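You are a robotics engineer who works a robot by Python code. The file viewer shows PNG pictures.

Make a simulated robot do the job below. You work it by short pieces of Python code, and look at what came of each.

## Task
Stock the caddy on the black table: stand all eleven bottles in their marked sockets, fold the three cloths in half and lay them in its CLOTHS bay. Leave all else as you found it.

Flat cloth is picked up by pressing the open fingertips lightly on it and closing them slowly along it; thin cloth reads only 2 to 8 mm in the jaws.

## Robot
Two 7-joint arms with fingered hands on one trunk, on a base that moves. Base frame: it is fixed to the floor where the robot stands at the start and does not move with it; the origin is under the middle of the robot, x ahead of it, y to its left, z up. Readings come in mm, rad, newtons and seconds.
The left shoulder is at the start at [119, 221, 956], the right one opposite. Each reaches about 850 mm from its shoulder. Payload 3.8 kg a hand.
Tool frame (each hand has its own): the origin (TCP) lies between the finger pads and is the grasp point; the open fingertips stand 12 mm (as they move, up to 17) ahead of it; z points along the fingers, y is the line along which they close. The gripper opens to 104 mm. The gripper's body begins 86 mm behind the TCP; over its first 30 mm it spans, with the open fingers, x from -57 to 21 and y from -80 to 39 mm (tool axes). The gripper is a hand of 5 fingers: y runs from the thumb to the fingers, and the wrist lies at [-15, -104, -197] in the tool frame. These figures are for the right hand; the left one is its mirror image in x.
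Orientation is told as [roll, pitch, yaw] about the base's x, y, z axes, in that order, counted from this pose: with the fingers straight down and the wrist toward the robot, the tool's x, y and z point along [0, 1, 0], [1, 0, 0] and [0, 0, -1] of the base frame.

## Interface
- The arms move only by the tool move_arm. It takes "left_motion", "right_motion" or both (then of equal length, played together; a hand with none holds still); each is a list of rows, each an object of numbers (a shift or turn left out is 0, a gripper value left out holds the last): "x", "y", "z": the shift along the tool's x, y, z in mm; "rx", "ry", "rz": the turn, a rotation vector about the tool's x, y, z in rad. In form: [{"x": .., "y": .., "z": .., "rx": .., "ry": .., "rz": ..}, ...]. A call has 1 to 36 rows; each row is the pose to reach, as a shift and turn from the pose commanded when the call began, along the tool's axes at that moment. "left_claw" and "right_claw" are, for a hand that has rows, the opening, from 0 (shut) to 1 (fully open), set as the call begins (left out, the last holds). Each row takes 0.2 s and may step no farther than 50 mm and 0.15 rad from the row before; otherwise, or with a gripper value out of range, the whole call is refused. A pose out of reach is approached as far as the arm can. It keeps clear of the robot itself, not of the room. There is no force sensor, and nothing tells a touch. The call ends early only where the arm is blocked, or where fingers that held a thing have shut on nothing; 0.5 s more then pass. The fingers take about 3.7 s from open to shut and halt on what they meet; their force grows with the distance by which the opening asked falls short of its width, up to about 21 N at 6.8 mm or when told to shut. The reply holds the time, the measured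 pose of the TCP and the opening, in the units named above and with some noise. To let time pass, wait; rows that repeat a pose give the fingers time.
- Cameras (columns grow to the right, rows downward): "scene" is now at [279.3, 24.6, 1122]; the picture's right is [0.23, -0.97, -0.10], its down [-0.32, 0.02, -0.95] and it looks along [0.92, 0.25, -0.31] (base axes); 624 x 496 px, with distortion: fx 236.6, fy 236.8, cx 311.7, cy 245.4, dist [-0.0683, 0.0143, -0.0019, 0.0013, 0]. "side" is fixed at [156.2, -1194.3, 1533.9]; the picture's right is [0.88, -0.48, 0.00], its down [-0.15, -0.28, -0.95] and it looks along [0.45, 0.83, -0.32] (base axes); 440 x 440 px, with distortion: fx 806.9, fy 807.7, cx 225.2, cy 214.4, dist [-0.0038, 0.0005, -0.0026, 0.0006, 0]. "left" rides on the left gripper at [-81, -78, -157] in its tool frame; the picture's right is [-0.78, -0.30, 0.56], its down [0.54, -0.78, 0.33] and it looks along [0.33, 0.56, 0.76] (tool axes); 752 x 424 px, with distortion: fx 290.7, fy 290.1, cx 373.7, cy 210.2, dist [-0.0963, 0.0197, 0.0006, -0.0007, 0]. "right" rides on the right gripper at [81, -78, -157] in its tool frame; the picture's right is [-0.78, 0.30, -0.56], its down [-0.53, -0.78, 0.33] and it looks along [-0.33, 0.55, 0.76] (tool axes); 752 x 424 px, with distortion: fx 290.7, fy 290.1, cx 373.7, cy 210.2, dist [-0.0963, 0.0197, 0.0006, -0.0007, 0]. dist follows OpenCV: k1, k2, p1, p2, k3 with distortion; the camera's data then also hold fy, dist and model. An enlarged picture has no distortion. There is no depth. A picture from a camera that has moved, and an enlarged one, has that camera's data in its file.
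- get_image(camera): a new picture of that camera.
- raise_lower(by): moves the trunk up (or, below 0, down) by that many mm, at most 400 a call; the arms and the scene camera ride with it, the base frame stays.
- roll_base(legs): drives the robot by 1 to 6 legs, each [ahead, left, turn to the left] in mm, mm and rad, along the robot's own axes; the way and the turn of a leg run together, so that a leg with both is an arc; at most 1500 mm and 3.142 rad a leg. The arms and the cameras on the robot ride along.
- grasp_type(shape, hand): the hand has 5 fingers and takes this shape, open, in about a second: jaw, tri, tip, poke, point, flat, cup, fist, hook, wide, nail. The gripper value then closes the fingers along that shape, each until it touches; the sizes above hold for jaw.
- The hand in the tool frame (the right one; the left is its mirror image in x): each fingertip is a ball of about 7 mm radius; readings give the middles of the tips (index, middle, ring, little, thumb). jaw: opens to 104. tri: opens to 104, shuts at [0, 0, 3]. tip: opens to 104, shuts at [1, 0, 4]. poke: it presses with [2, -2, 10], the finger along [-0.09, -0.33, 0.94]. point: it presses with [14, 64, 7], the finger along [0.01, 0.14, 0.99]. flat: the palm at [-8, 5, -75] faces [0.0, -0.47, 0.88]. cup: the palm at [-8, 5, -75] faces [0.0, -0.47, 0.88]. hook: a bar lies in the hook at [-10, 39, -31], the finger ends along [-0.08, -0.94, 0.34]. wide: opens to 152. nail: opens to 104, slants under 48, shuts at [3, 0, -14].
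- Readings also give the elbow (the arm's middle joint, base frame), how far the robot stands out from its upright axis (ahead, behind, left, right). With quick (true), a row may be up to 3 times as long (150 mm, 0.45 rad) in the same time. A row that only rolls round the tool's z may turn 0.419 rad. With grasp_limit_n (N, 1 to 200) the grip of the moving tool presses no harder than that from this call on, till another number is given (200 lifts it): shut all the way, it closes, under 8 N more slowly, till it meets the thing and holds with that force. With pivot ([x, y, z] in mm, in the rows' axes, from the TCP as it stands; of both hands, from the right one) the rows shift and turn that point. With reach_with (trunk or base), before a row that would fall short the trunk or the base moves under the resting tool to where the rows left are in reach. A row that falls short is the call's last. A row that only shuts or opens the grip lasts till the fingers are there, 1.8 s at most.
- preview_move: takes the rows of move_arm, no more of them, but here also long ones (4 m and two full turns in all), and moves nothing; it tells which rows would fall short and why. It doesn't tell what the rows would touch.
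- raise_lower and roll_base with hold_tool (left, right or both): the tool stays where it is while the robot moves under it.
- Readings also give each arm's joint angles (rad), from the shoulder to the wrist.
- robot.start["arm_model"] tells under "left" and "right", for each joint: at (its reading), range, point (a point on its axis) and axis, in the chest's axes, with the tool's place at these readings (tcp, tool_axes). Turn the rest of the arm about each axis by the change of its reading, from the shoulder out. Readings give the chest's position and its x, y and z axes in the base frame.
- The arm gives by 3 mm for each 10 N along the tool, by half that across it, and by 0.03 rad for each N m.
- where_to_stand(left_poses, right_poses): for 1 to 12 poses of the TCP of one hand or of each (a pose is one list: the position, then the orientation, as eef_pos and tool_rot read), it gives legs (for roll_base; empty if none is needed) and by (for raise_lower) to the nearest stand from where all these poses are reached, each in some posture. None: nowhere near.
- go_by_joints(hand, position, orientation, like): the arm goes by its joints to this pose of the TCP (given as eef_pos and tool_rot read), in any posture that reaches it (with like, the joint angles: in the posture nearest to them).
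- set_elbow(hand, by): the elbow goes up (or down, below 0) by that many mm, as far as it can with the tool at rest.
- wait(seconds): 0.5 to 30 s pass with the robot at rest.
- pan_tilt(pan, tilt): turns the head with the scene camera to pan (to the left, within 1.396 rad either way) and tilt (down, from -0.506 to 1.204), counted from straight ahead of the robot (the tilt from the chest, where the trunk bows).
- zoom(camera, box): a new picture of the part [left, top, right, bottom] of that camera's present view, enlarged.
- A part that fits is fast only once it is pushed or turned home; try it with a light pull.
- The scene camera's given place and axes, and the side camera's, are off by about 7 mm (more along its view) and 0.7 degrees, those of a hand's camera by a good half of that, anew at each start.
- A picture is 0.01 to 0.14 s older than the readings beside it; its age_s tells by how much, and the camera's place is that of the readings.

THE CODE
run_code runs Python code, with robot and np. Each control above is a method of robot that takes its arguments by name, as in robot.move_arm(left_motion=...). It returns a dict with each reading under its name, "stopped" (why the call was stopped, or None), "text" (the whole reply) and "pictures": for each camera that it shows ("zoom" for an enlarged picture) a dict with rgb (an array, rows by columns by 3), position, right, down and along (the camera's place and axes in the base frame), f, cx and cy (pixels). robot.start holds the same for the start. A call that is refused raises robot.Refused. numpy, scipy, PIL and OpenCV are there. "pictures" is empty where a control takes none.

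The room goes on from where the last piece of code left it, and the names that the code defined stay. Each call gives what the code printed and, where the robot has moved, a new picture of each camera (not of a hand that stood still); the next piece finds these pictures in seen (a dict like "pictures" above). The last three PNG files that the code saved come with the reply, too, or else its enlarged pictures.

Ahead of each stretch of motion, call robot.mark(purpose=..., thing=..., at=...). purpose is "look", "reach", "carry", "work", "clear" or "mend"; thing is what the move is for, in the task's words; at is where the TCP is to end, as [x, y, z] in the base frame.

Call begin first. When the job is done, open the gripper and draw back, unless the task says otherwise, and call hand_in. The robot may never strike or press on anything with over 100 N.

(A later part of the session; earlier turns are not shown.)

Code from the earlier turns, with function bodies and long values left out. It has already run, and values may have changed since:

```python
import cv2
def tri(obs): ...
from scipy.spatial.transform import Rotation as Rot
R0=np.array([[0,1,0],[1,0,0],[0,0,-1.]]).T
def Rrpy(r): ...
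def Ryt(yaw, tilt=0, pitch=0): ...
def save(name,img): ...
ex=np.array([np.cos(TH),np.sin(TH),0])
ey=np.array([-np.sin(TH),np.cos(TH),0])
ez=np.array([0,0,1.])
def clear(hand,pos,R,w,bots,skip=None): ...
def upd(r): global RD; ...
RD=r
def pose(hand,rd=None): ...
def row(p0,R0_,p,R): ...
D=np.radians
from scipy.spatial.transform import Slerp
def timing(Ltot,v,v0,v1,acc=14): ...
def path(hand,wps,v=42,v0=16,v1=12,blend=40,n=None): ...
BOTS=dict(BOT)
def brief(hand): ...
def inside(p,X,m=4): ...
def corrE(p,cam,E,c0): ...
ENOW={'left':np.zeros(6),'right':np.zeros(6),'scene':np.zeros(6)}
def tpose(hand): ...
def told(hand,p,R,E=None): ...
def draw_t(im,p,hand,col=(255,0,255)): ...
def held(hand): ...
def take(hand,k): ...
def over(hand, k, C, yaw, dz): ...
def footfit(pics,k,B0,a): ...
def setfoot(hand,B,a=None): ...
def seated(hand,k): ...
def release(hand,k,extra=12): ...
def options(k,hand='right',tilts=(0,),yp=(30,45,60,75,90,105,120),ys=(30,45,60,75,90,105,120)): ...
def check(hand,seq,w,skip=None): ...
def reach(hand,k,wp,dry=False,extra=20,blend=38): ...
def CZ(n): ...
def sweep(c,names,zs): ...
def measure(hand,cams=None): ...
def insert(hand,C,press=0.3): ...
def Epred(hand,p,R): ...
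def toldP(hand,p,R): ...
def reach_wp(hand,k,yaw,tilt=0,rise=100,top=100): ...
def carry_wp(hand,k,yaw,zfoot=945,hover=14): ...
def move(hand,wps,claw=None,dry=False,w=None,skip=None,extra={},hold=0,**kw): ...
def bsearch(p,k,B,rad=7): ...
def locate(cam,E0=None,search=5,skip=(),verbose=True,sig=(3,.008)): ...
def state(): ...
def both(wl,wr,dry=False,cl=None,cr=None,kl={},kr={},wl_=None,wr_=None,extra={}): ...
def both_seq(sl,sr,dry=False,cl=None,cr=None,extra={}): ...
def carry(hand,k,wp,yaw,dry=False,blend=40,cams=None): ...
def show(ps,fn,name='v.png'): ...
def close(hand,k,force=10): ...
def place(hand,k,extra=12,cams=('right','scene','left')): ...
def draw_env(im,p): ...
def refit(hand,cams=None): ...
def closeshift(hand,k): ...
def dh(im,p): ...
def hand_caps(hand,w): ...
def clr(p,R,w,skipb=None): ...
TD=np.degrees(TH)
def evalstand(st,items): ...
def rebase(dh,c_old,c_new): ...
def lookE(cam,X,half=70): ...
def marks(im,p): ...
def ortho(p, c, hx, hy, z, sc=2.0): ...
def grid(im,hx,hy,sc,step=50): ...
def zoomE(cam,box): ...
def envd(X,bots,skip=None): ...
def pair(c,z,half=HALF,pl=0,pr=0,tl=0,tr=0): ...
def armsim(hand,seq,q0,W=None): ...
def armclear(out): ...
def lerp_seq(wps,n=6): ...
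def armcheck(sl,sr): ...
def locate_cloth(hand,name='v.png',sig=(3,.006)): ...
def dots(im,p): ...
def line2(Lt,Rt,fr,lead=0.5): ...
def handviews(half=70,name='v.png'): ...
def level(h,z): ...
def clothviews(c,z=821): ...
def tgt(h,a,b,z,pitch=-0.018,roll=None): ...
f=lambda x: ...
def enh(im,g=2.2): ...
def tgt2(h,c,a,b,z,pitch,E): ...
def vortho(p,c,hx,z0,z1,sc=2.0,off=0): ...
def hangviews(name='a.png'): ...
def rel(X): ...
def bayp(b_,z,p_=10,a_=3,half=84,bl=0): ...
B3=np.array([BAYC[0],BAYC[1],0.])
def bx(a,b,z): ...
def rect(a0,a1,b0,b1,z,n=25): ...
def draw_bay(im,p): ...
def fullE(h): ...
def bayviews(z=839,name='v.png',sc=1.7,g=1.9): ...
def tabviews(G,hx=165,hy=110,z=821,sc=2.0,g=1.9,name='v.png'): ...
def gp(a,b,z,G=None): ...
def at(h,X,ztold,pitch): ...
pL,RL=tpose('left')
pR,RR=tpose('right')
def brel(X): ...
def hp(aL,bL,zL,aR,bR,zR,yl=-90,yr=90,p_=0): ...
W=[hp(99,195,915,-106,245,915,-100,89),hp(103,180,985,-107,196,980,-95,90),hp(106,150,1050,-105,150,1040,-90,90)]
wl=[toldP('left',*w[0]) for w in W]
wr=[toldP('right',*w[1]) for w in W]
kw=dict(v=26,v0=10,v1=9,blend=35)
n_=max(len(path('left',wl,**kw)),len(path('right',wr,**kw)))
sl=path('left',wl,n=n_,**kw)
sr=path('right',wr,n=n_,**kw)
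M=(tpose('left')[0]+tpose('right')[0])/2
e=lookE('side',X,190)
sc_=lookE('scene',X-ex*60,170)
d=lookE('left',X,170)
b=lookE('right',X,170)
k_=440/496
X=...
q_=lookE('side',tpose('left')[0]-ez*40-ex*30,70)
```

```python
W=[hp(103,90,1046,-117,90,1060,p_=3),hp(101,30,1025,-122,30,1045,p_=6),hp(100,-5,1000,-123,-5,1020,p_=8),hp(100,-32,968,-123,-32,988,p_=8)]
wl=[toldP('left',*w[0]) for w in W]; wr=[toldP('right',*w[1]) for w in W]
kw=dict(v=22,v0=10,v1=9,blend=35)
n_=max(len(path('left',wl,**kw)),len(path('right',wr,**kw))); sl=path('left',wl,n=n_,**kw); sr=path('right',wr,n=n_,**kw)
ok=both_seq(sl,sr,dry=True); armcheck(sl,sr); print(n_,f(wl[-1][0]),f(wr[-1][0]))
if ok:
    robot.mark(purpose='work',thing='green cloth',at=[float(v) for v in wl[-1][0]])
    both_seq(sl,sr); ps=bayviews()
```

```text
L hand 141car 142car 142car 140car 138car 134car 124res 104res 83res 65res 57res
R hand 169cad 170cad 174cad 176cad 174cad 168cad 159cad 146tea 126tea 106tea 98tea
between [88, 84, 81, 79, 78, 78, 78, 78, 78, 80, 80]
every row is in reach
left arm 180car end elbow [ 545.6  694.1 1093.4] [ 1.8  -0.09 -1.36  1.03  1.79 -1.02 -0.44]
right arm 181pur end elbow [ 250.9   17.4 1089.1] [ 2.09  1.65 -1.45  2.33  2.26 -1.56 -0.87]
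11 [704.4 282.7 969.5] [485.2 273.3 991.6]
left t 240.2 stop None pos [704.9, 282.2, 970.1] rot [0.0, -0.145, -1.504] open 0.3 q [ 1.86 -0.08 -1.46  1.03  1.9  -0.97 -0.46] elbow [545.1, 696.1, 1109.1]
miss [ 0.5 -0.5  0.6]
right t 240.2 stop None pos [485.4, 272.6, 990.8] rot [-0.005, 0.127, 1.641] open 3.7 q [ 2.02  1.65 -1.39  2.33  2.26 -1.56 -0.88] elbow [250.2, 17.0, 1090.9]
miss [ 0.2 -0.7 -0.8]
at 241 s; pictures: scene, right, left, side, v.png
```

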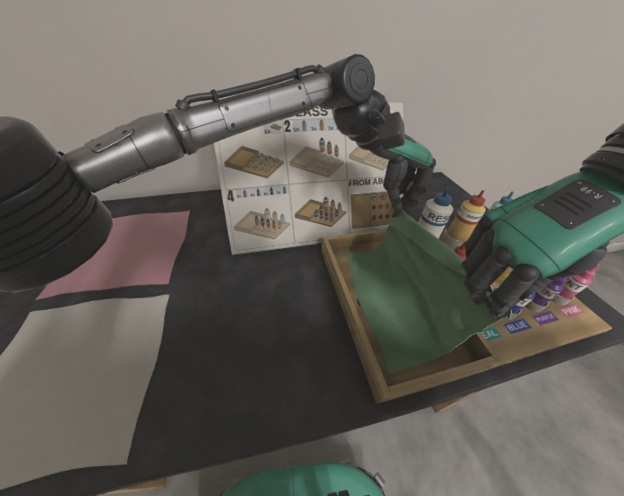

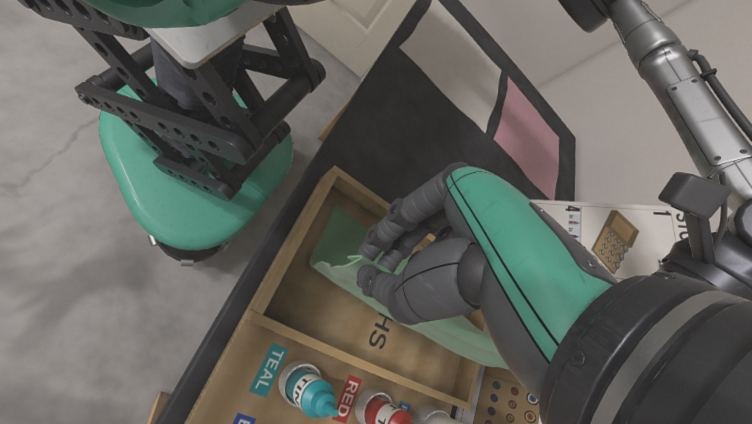

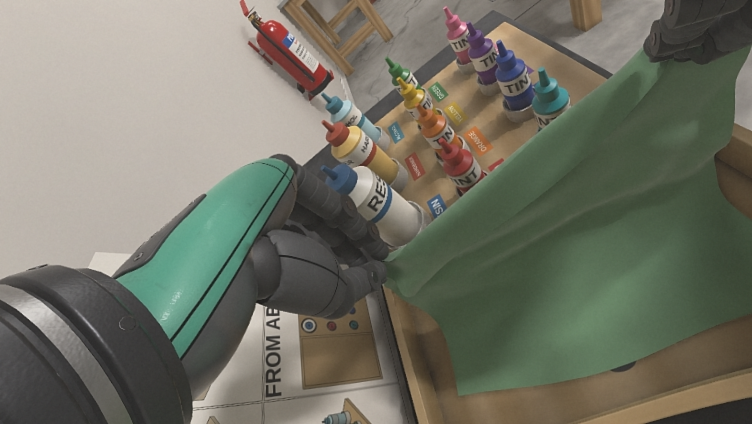

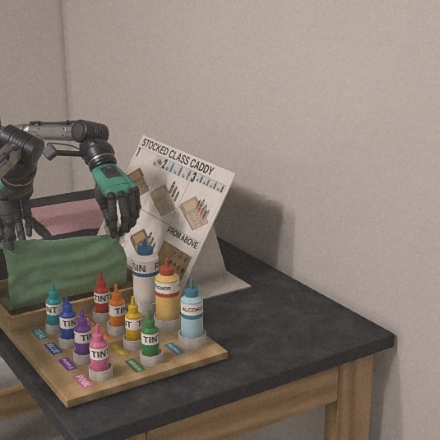

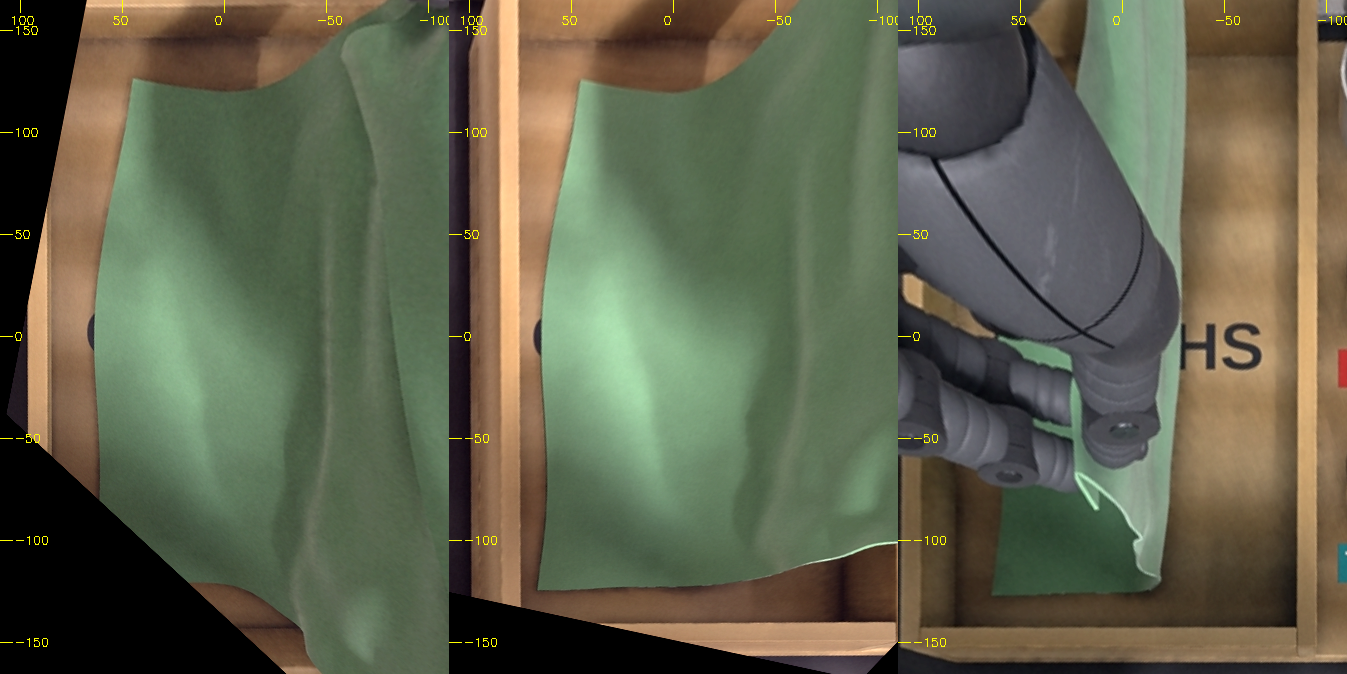

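```python
def hq(aL,bL,zL,pl,tl,aR,bR,zR,pr,yl=-90,yr=90,tr=0): return (bx(aL,bL,zL),Ryt(D(TD+yl),D(tl),D(pl))),(bx(aR,bR,zR),Ryt(D(TD+yr),D(tr),D(pr)))
for tl in (0,15,25):
  for pl in (0,-15,-25):
    s=''
    for bL,zL in ((27,885),(12,870),(3,860),(3,853)):
        Lp,Rp=hq(117,bL,zL,pl,tl,-111,44,862,0,yl=-95); s+=' %s'%(clear('left',*Lp,20,BOTS),)
    print(tl,pl,s)
for pr in (0,10,20,30):
    print(pr,[clear('right',*hq(117,3,860,0,0,-111,b_,z,pr,yr=85)[1],20,BOTS) for b_,z in ((55,880),(50,870),(44,862),(44,855))])
print(Ryt(D(TD-90),D(15),0)[:,2])
```

```text
0 0  (10.5, 'caddy') (-2.9, 'caddy') (-3.9, 'caddy') (-5.0, 'caddy')
0 -15  (6.2, 'caddy') (-4.0, 'caddy') (-4.0, 'caddy') (-5.5, 'caddy')
0 -25  (3.5, 'caddy') (-4.1, 'caddy') (-5.6, 'caddy') (-5.8, 'caddy')
15 0  (17.6, 'caddy') (3.3, 'caddy') (-3.0, 'caddy') (-3.0, 'caddy')
15 -15  (13.2, 'caddy') (-1.0, 'caddy') (-4.2, 'caddy') (-4.2, 'caddy')
15 -25  (10.4, 'caddy') (-3.6, 'caddy') (-5.0, 'caddy') (-5.0, 'caddy')
25 0  (20.0, 'caddy') (8.1, 'caddy') (0.1, 'caddy') (-1.3, 'caddy')
25 -15  (15.9, 'caddy') (3.6, 'caddy') (-3.2, 'caddy') (-3.2, 'caddy')
25 -25  (13.5, 'caddy') (0.8, 'caddy') (-4.5, 'caddy') (-4.5, 'caddy')
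0 [(7.7, 'caddy'), (6.7, 'caddy'), (6.9, 'caddy'), (3.0, 'caddy')]
10 [(9.5, 'caddy'), (8.9, 'caddy'), (10.6, 'caddy'), (3.6, 'caddy')]
20 [(11.9, 'caddy'), (10.2, 'caddy'), (7.8, 'caddy'), (0.8, 'caddy')]
30 [(14.6, 'caddy'), (12.0, 'caddy'), (5.3, 'caddy'), (-1.7, 'caddy')]
[ 0.258  0.016 -0.966]
at 241 s; pictures: none, as the robot has not moved
```

```python
W=[hq(106,-25,932,3,7,-119,-20,950,-3,yl=-91,yr=89),hq(111,5,903,-5,14,-114,18,910,6,yl=-93,yr=87),hq(114,36,890,-12,20,-112,52,884,14,yl=-95,yr=85)]
wl=[toldP('left',*w[0]) for w in W]; wr=[toldP('right',*w[1]) for w in W]
kw=dict(v=18,v0=10,v1=8,blend=35)
n_=max(len(path('left',wl,**kw)),len(path('right',wr,**kw))); sl=path('left',wl,n=n_,**kw); sr=path('right',wr,n=n_,**kw)
ok=both_seq(sl,sr,dry=True); armcheck(sl,sr); print(n_,f(wl[-1][0]),f(wr[-1][0]))
if ok:
    robot.mark(purpose='work',thing='green cloth',at=[float(v) for v in wl[-1][0]])
    both_seq(sl,sr); ps=bayviews(); handviews(70,'a.png')
```

```text
L hand 52res 47res 45res 46res 43cad 35cad 30cad 25cad 23cad
R hand 97tea 85cad 71cad 59cad 49cad 39cad 31cad 25cad 19cad
between [76, 69, 62, 56, 51, 46, 42, 39, 36]
every row is in reach
left arm 180car end elbow [ 545.7  722.6 1134.1] [ 1.98  0.01 -1.75  1.34  1.57 -0.93 -0.27]
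right arm 82tea end elbow [ 232.8   17.8 1080. ] [ 1.8   1.72 -1.71  2.43  2.27 -0.97 -1.14]
9 [714.  351.3 891.5] [489.1 358.  887.3]
left t 243.1 stop None pos [713.0, 352.1, 891.8] rot [0.349, 0.192, -1.516] open 0.3 q [ 1.93  0.02 -1.69  1.35  1.51 -0.98 -0.26] elbow [547.9, 726.0, 1122.1]
miss [-1.   0.8  0.3]
right t 243.1 stop None pos [488.5, 358.7, 887.4] rot [-0.005, -0.255, 1.552] open 3.1 q [ 1.84  1.72 -1.74  2.44  2.26 -0.97 -1.13] elbow [231.9, 18.0, 1079.0]
miss [-0.6  0.7  0.1]
at 243 s; pictures: scene, right, left, side, v.png, a.png
```

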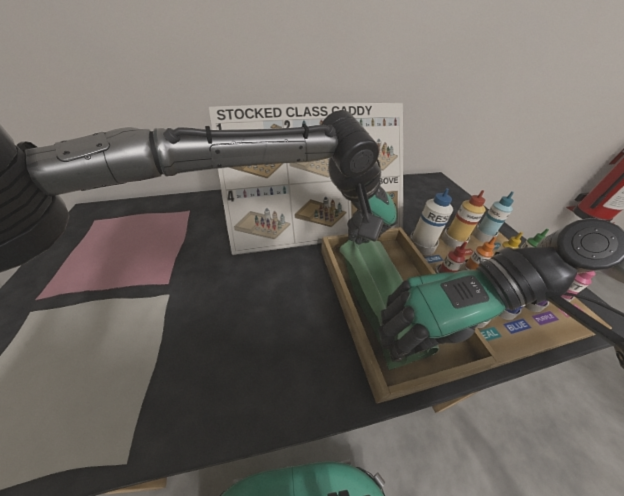

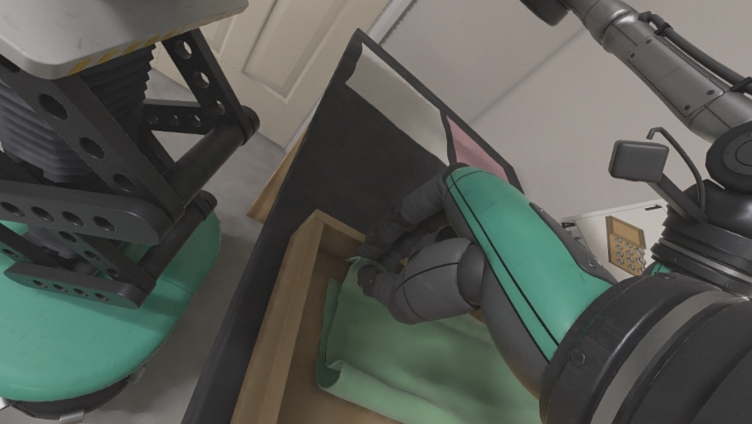

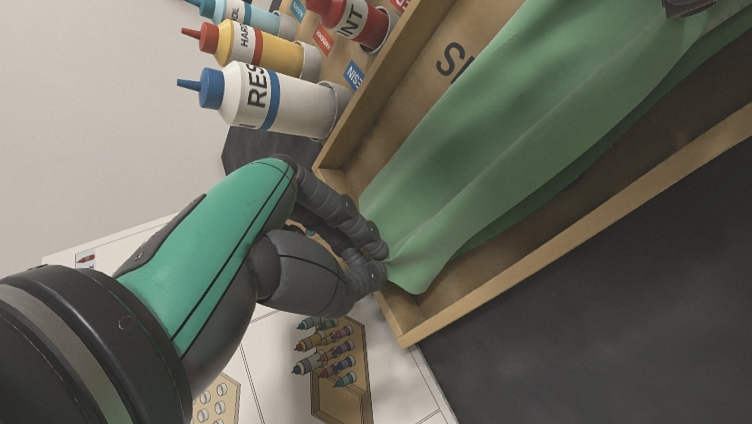

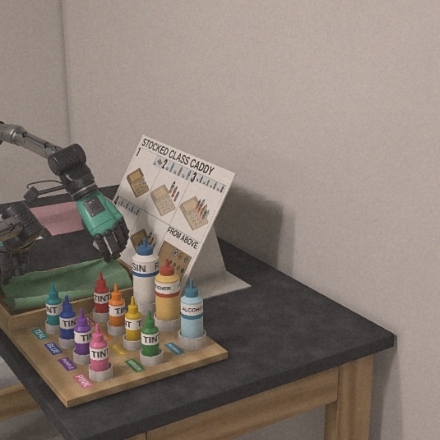

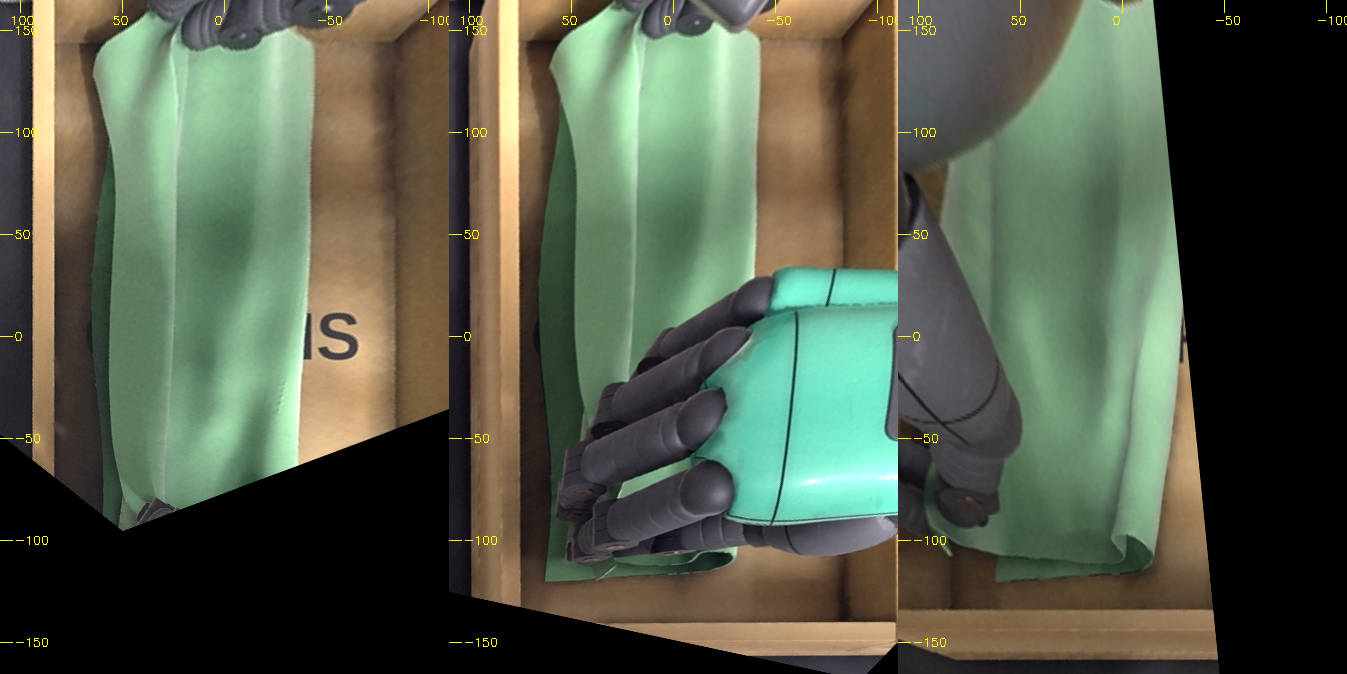

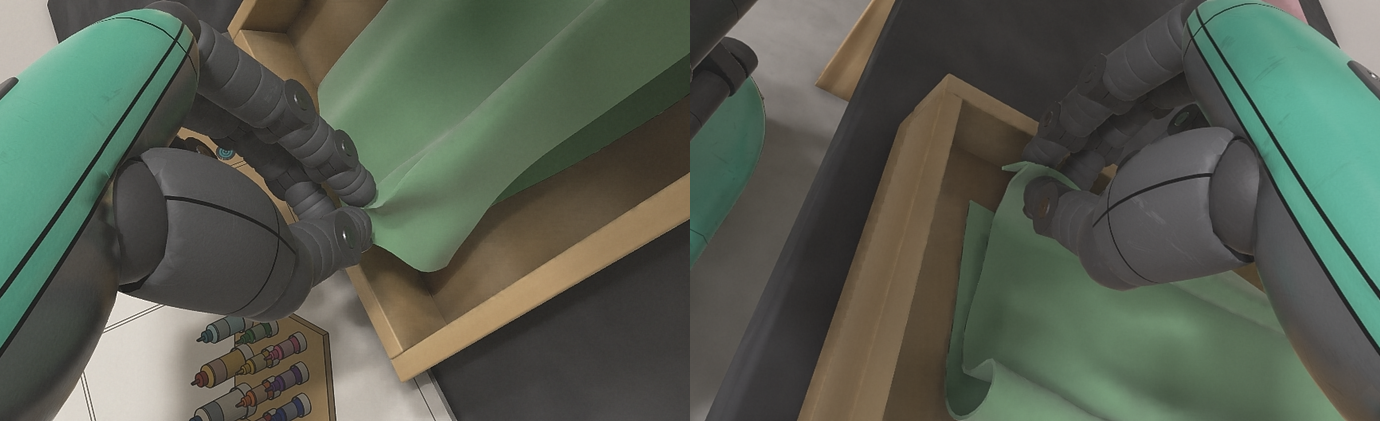

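```python
W=[hq(111,5,938,-2,14,-115,12,948,4,yl=-93,yr=87),hq(108,-26,964,8,10,-117,-22,982,-4,yl=-92,yr=88),hq(108,-50,950,14,10,-117,-46,970,-7,yl=-92,yr=88),hq(108,-51,931,14,10,-117,-44,950,-6,yl=-92,yr=88),
   hq(110,-20,921,6,14,-116,-4,935,2,yl=-93,yr=87),hq(113,7,900,-4,18,-114,30,905,10,yl=-94,yr=86),hq(114,17,878,-8,22,-113,46,867,14,yl=-95,yr=85)]
wl=[toldP('left',*w[0]) for w in W]; wr=[toldP('right',*w[1]) for w in W]
kw=dict(v=19,v0=10,v1=7,blend=18)
n_=max(len(path('left',wl,**kw)),len(path('right',wr,**kw)))
def synced(W,wl,wr,v=20,v0=10,v1=7,smooth=2):
    # same parameter for both hands: waypoints are met at the same time
    P0=[pose('left')]+wl; P1=[pose('right')]+wr
    seg=[max(np.linalg.norm(a[0]-b[0]),np.linalg.norm(c_[0]-d_[0]),1) for a,b,c_,d_ in zip(P0[:-1],P0[1:],P1[:-1],P1[1:])]; s=np.r_[0,np.cumsum(seg)]
    ts=np.clip(timing(s[-1],v,v0,v1),0,s[-1]); out=[]
    from scipy.interpolate import PchipInterpolator as PC
    for P in (P0,P1):
        X=PC(s,np.array([p for p,R in P]))(ts); Rr=Slerp(s,Rot.from_matrix([R for p,R in P]))(ts).as_matrix(); out.append([(X[i],Rr[i]) for i in range(len(ts))])
    return out
sl,sr=synced(W,wl,wr)
ok=both_seq(sl,sr,dry=True); armcheck(sl,sr); print(len(sl),[round(float(np.linalg.norm(a[0]-b[0])),1) for a,b in zip(sl,sr)])
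```

```text
L hand 26cad 34cad 45cad 57cad 67res 65res 56res 37res 28res 27res 35res 46cad 37cad 28cad 20cad 13cad
R hand 24cad 35cad 48cad 63cad 77cad 93cad 98tea 79tea 74tea 68cad 64cad 55cad 44cad 32cad 22cad 16cad
between [38, 40, 43, 47, 51, 56, 61, 64, 64, 58, 51, 45, 39, 35, 33, 33]
every row is in reach
left arm 168car end elbow [ 548.4  721.5 1109.9] [ 1.89  0.01 -1.7   1.34  1.45 -0.88 -0.25]
right arm 65tea end elbow [ 229.9   17.9 1077.4] [ 1.82  1.73 -1.79  2.42  2.25 -0.96 -1.19]
16 [224.4, 224.1, 223.9, 223.8, 223.6, 223.0, 222.5, 222.4, 222.5, 223.1, 224.2, 225.0, 226.0, 226.6, 227.2, 227.6]
at 243 s; pictures: scene, side
```

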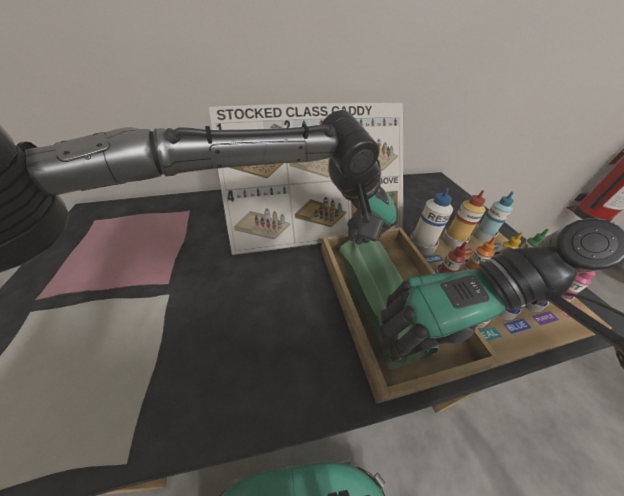

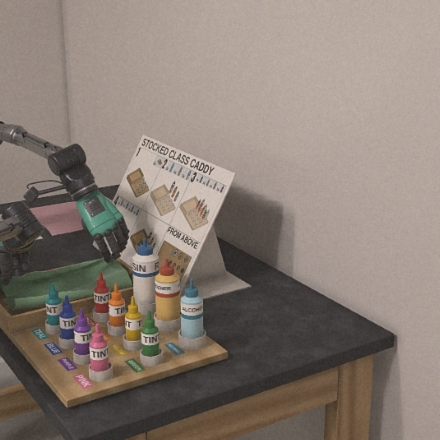

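```python
W[-1]=hq(114,26,886,-12,21,-113,50,876,14,yl=-95,yr=85)
wl=[toldP('left',*w[0]) for w in W]; wr=[toldP('right',*w[1]) for w in W]
sl,sr=synced(W,wl,wr)
robot.mark(purpose='work',thing='green cloth',at=[float(v) for v in wl[-1][0]])
both_seq(sl,sr); ps=bayviews(); handviews(70,'a.png')
```

```text
left t 246.9 stop None pos [715.0, 340.8, 886.9] rot [0.372, 0.19, -1.518] open 0.0 q [ 1.95 -0.02 -1.74  1.32  1.52 -0.93 -0.26] elbow [545.9, 714.0, 1126.0]
miss [ 0.4 -0.5 -0.6]
right t 246.9 stop None pos [488.8, 356.1, 879.4] rot [-0.002, -0.258, 1.557] open 3.1 q [ 1.84  1.72 -1.77  2.43  2.26 -0.97 -1.16] elbow [232.0, 18.1, 1077.1]
miss [0.5 0.1 0.1]
at 247 s; pictures: scene, right, left, side, v.png, a.png
```

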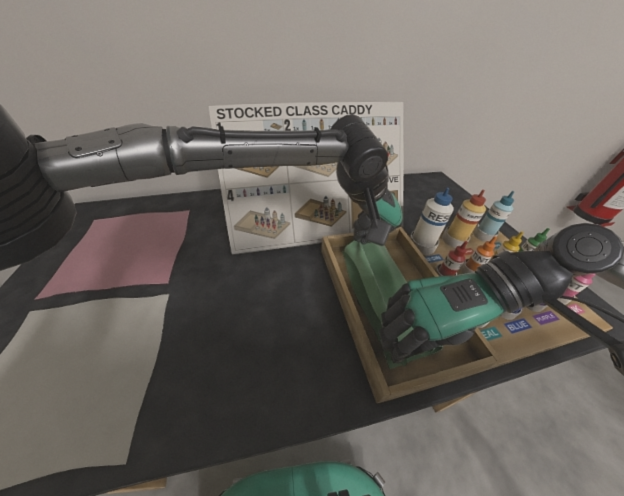

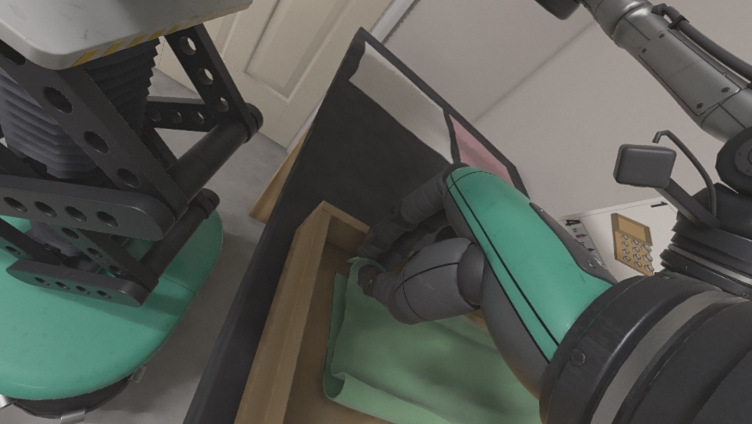

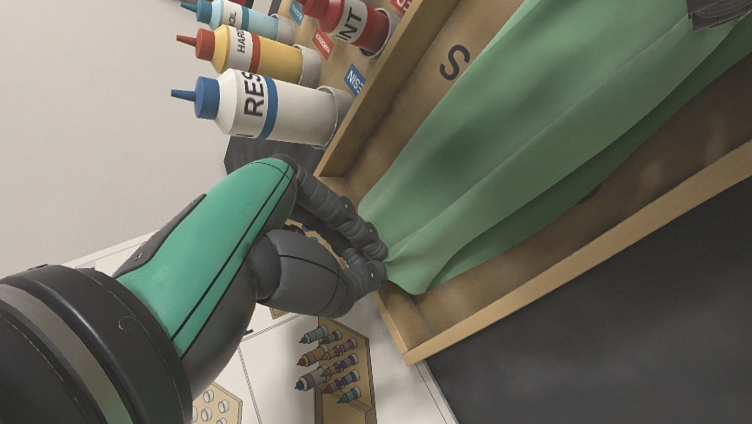

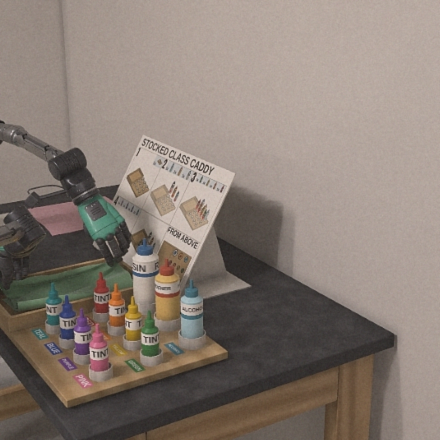

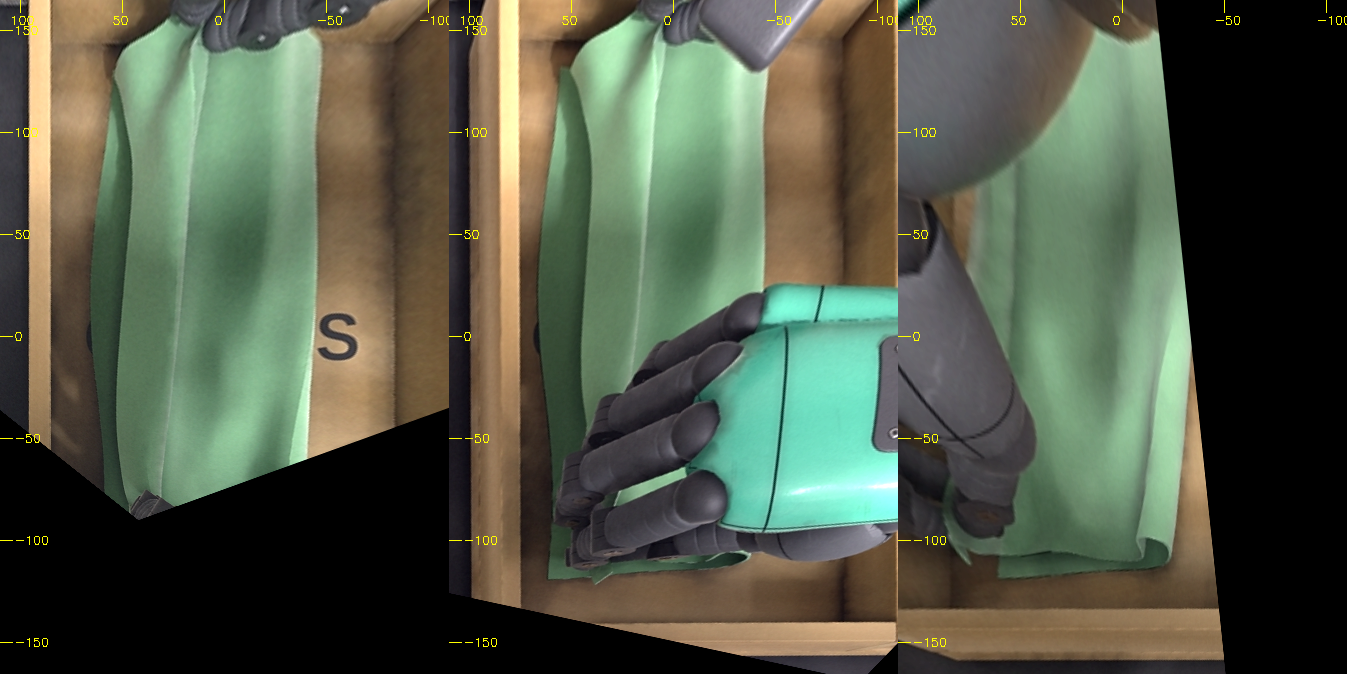

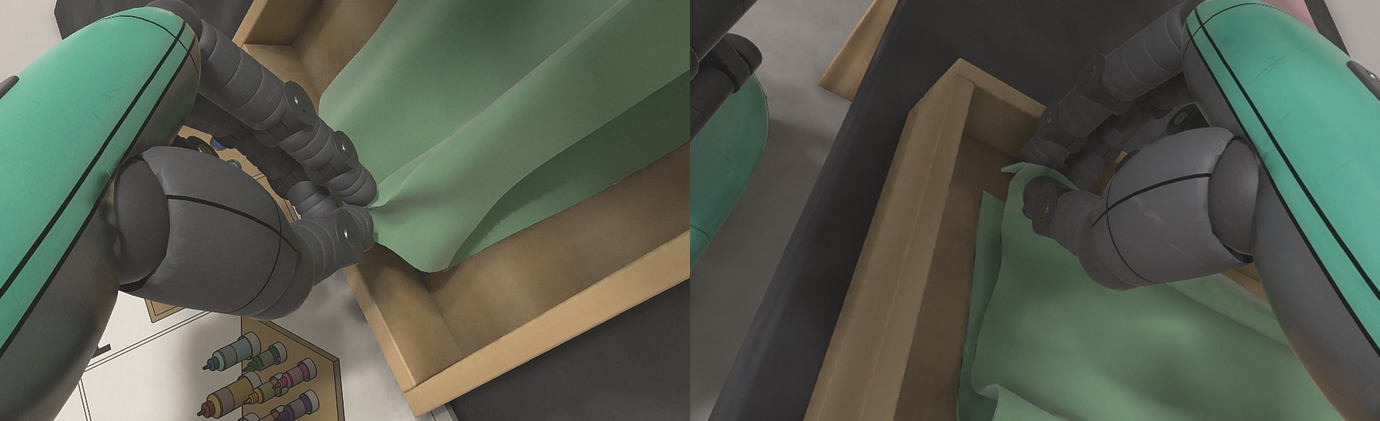

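```python
Es={k:v.copy() for k,v in ENOW.items()}
Lp,Rp=hq(117,24,878,-10,23,-108,47,861,12,yl=-95,yr=86)
print(clear('left',*Lp,18,BOTS),clear('right',*Rp,18,BOTS))
sl,sr=line2(told('left',*Lp),told('right',*Rp),[0.45,0.85,1.0],lead=0.85)
robot.mark(purpose='work',thing='green cloth',at=[float(v) for v in sl[-1][0]])
both_seq(sl,sr); ENOW.update({k:v.copy() for k,v in Es.items()})
Lp2,Rp2=hq(110,24,915,-6,15,-106,42,905,7,yl=-94,yr=87)
sl,sr=line2(told('left',*Lp2),told('right',*Rp2),[0,0,0.03,0.15,0.45,0.8,1.0],lead=1.0)
robot.mark(purpose='clear',thing='green cloth',at=[float(v) for v in sl[-1][0]])
both_seq(sl,sr,cl=22/104,cr=22/104); ENOW.update({k:v.copy() for k,v in Es.items()})
ps=bayviews()
```

```text
(11.8, 'caddy') (9.2, 'caddy')
left t 248.1 stop None pos [717.4, 339.5, 879.5] rot [0.401, 0.154, -1.522] open 0.0 q [ 1.94  0.01 -1.75  1.36  1.47 -0.87 -0.22] elbow [546.9, 721.0, 1122.1]
miss [-0.4 -0.   0. ]
right t 248.1 stop None pos [493.6, 352.9, 864.4] rot [-0.007, -0.227, 1.576] open 3.1 q [ 1.82  1.69 -1.78  2.4   2.22 -0.96 -1.17] elbow [242.0, 17.0, 1076.9]
miss [ 0.3 -0.4  0.1]
left t 250.5 stop None pos [711.0, 339.4, 916.5] rot [0.265, 0.1, -1.548] open 20.8 q [ 1.94  0.03 -1.65  1.3   1.66 -0.95 -0.35] elbow [547.0, 728.1, 1126.1]
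miss [0.2 0.3 0. ]
right t 250.5 stop None pos [495.1, 348.1, 908.3] rot [0.0, -0.129, 1.583] open 22.6 q [ 1.9   1.66 -1.65  2.42  2.2  -1.1  -0.98] elbow [252.1, 17.1, 1082.1]
miss [-0.5 -0.3 -0. ]
at 250 s; pictures: scene, right, left, side, v.png
```

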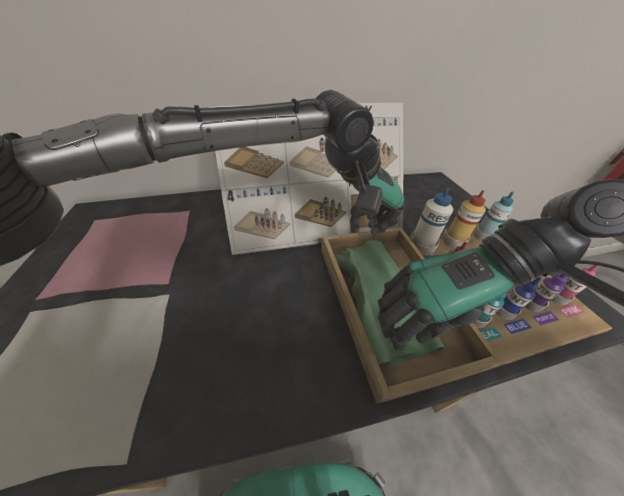

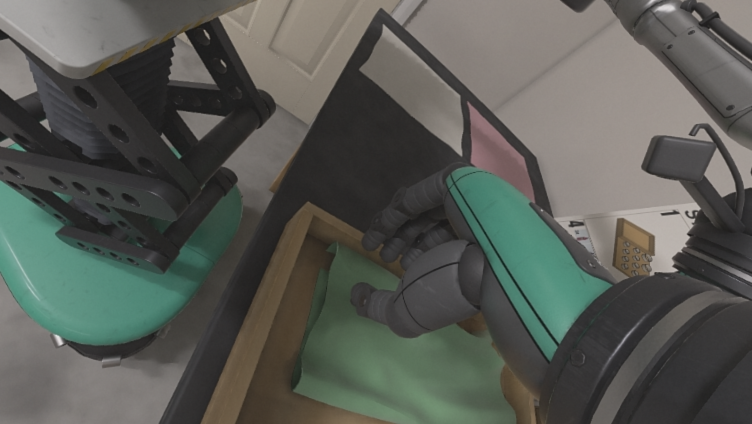

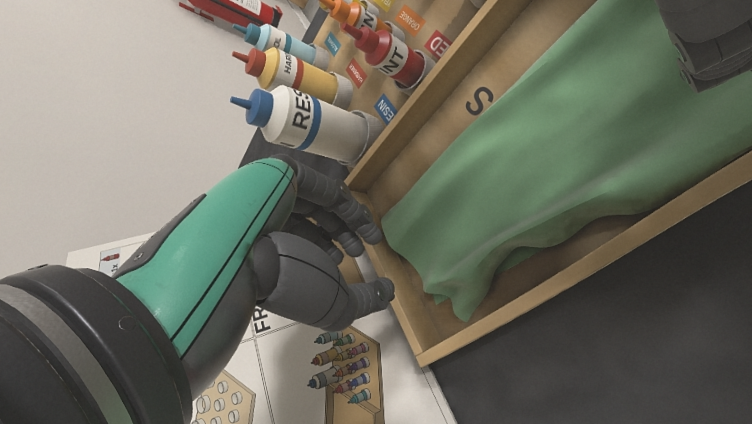

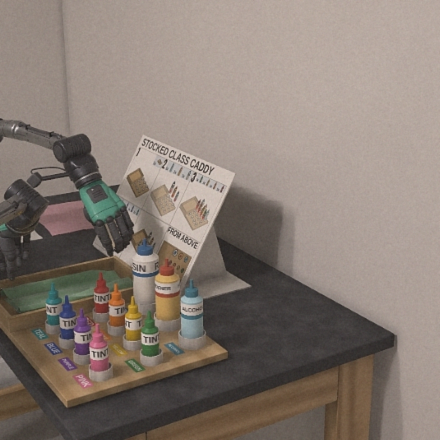

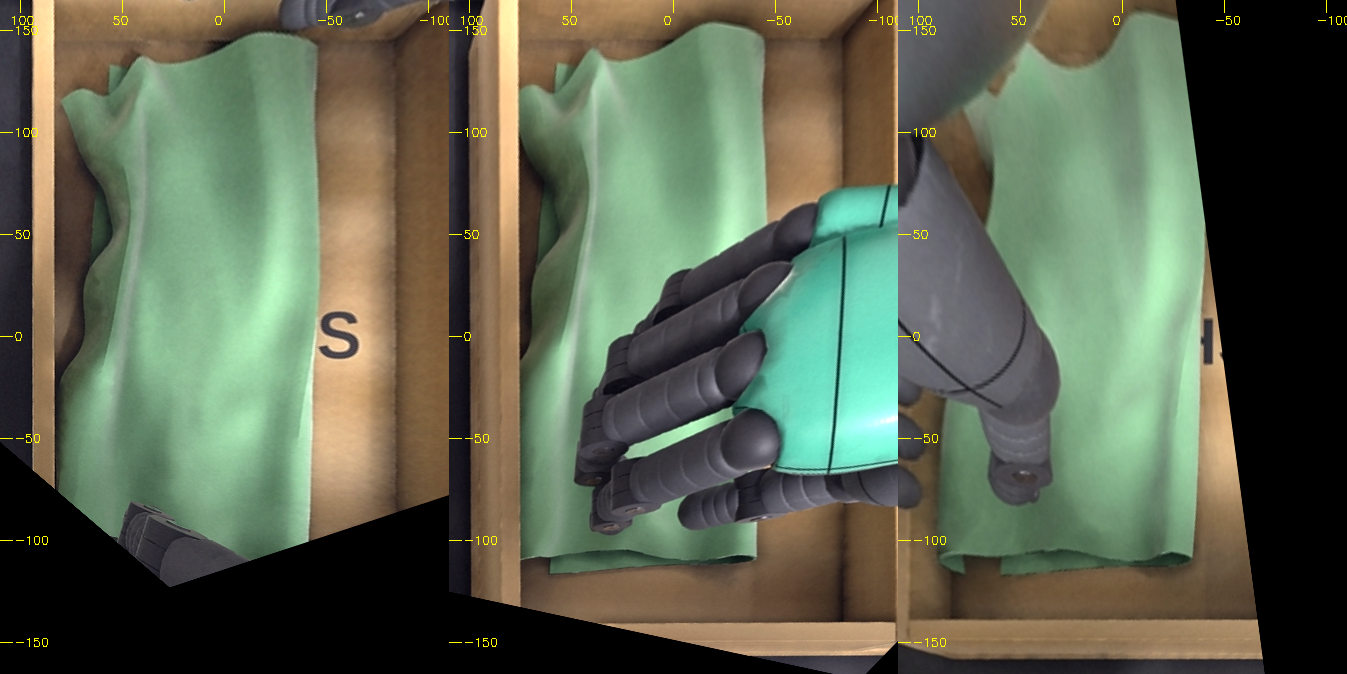

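```python
def atb(h,a,b,ztold,pitch=-0.016,E=None):
    X=bx(a,b,850); R=Ryt(D(TD+(-90 if h=='left' else 90)),0,0); E=Epred(h,X,R) if E is None else E
    p=X-E[:3]; p[2]=ztold; r=Rot.from_matrix(Rot.from_rotvec(-E[3:]).as_matrix()@R@R0.T).as_euler('xyz'); r[1]=pitch
    return p,Rrpy(r)
Lt=atb('left',72,20,849.5,-0.005); Rt=atb('right',-82,24,854,-0.025)
sl,sr=line2(Lt,Rt,[0.15,0.4,0.65,0.84,0.95,1.0],lead=0.65)
ok=both_seq(sl,sr,dry=True); armcheck(sl,sr)
if ok:
    robot.mark(purpose='work',thing='green cloth',at=[float(v) for v in Lt[0]])
    both_seq(sl,sr); handviews(70,'a.png')
```

```text
L hand 38cad 32cad 23cad 10cad 2cad 0cad
R hand 31cad 29cad 20cad 10cad 4cad 1cad
between [49, 52, 55, 53, 52, 51]
every row is in reach
left arm 140cad end elbow [ 551.1  740.2 1071.9] [ 1.75  0.07 -1.64  1.31  1.76 -0.87 -0.33]
right arm 80tea end elbow [ 286.9   19.4 1081.1] [ 1.82  1.53 -1.73  2.31  2.06 -1.08 -1.05]
left t 252.1 stop None pos [672.6, 332.5, 849.6] rot [-0.012, -0.005, -1.504] open 20.8 q [ 1.75  0.07 -1.63  1.3   1.76 -0.88 -0.34] elbow [551.0, 740.1, 1071.0]
miss [-0.7 -0.5  0.1]
right t 252.1 stop None pos [522.2, 332.6, 854.6] rot [-0.009, -0.03, 1.644] open 22.6 q [ 1.8   1.53 -1.7   2.31  2.06 -1.08 -1.05] elbow [287.1, 18.9, 1080.9]
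miss [0.9 0.7 0.6]
at 252 s; pictures: scene, right, left, side, a.png
```

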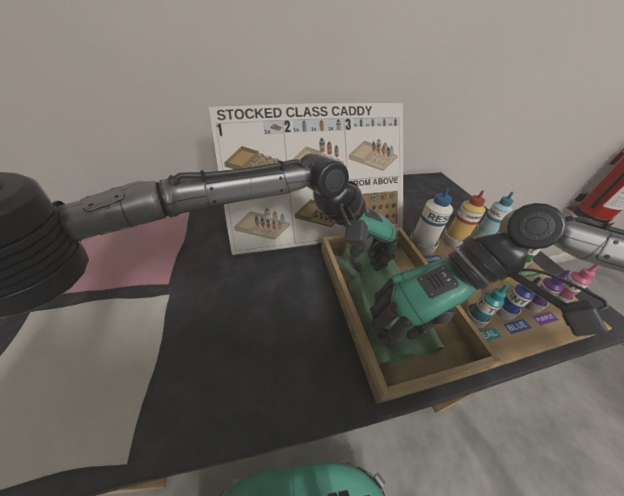

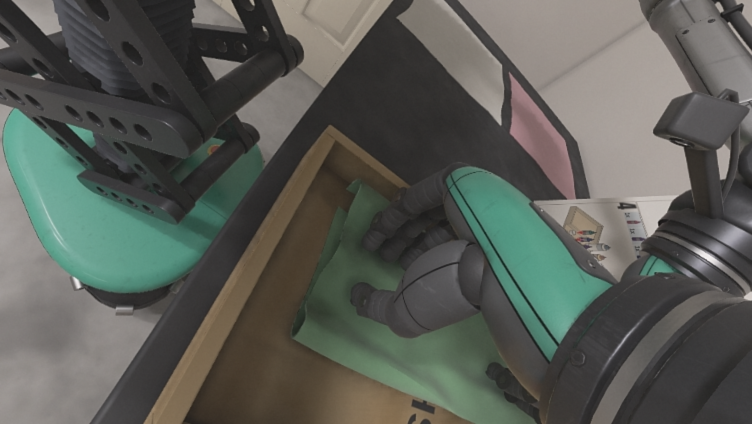

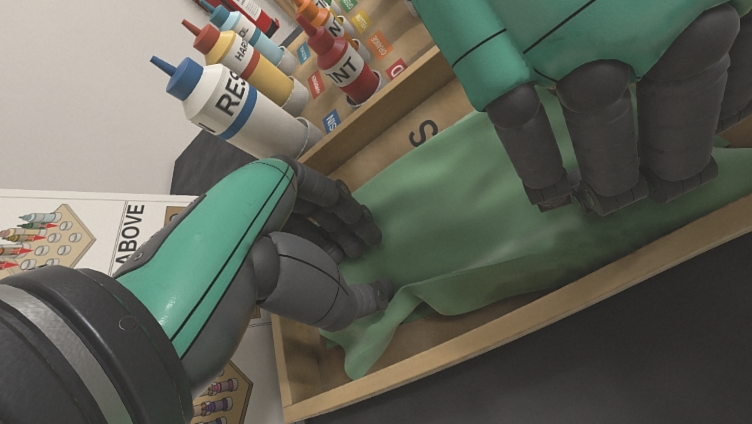

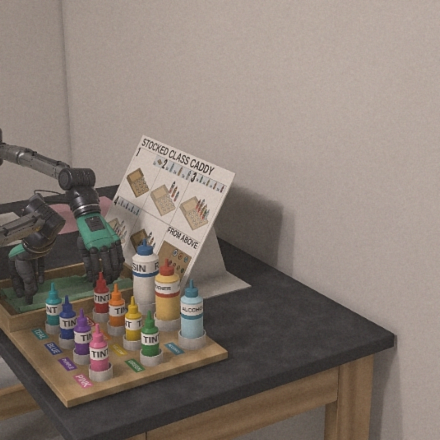

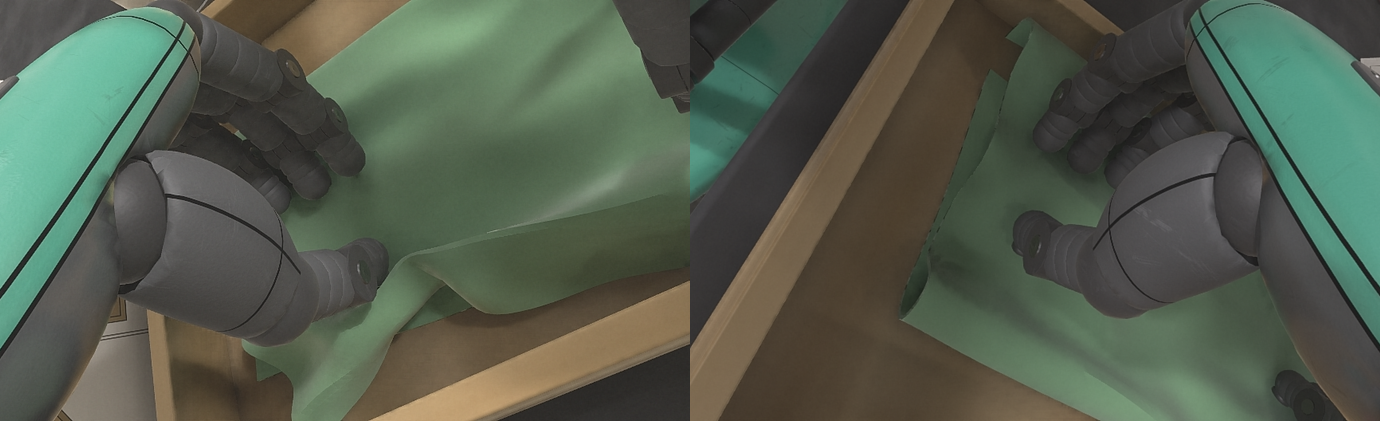

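```python
sl=[];sr=[]
for d_,dz in zip([0,5,13,21,27,30],[1,1,1,1,1,1]):
    sl.append((Lt[0]-ey*d_-ez*1.6*dz,Lt[1])); sr.append((Rt[0]-ey*d_-ez*1.0*dz,Rt[1]))
# rows count from the commanded pose
rl_=[row(Lt[0],Lt[1],p,R) for p,R in sl]; rr_=[row(Rt[0],Rt[1],p,R) for p,R in sr]
upd(robot.move_arm(left_motion=rl_,right_motion=rr_)); brief('left'); brief('right'); print(pose('left')[0]-sl[-1][0],pose('right')[0]-sr[-1][0])
ps=bayviews()
```

```text
left t 254.4 stop None pos [674.7, 303.0, 848.1] rot [-0.011, -0.005, -1.504] open 24.5 q [ 1.73 -0.04 -1.62  1.18  1.76 -0.89 -0.36] elbow [547.0, 708.0, 1067.0]
right t 254.4 stop None pos [523.6, 303.1, 854.1] rot [-0.011, -0.028, 1.642] open 20.8 q [ 1.78  1.6  -1.69  2.27  2.1  -1.13 -1.15] elbow [268.1, 17.9, 1081.0]
[-0.461 -0.034  0.2  ] [0.393 1.093 1.1  ]
at 254 s; pictures: scene, right, left, side, v.png
```

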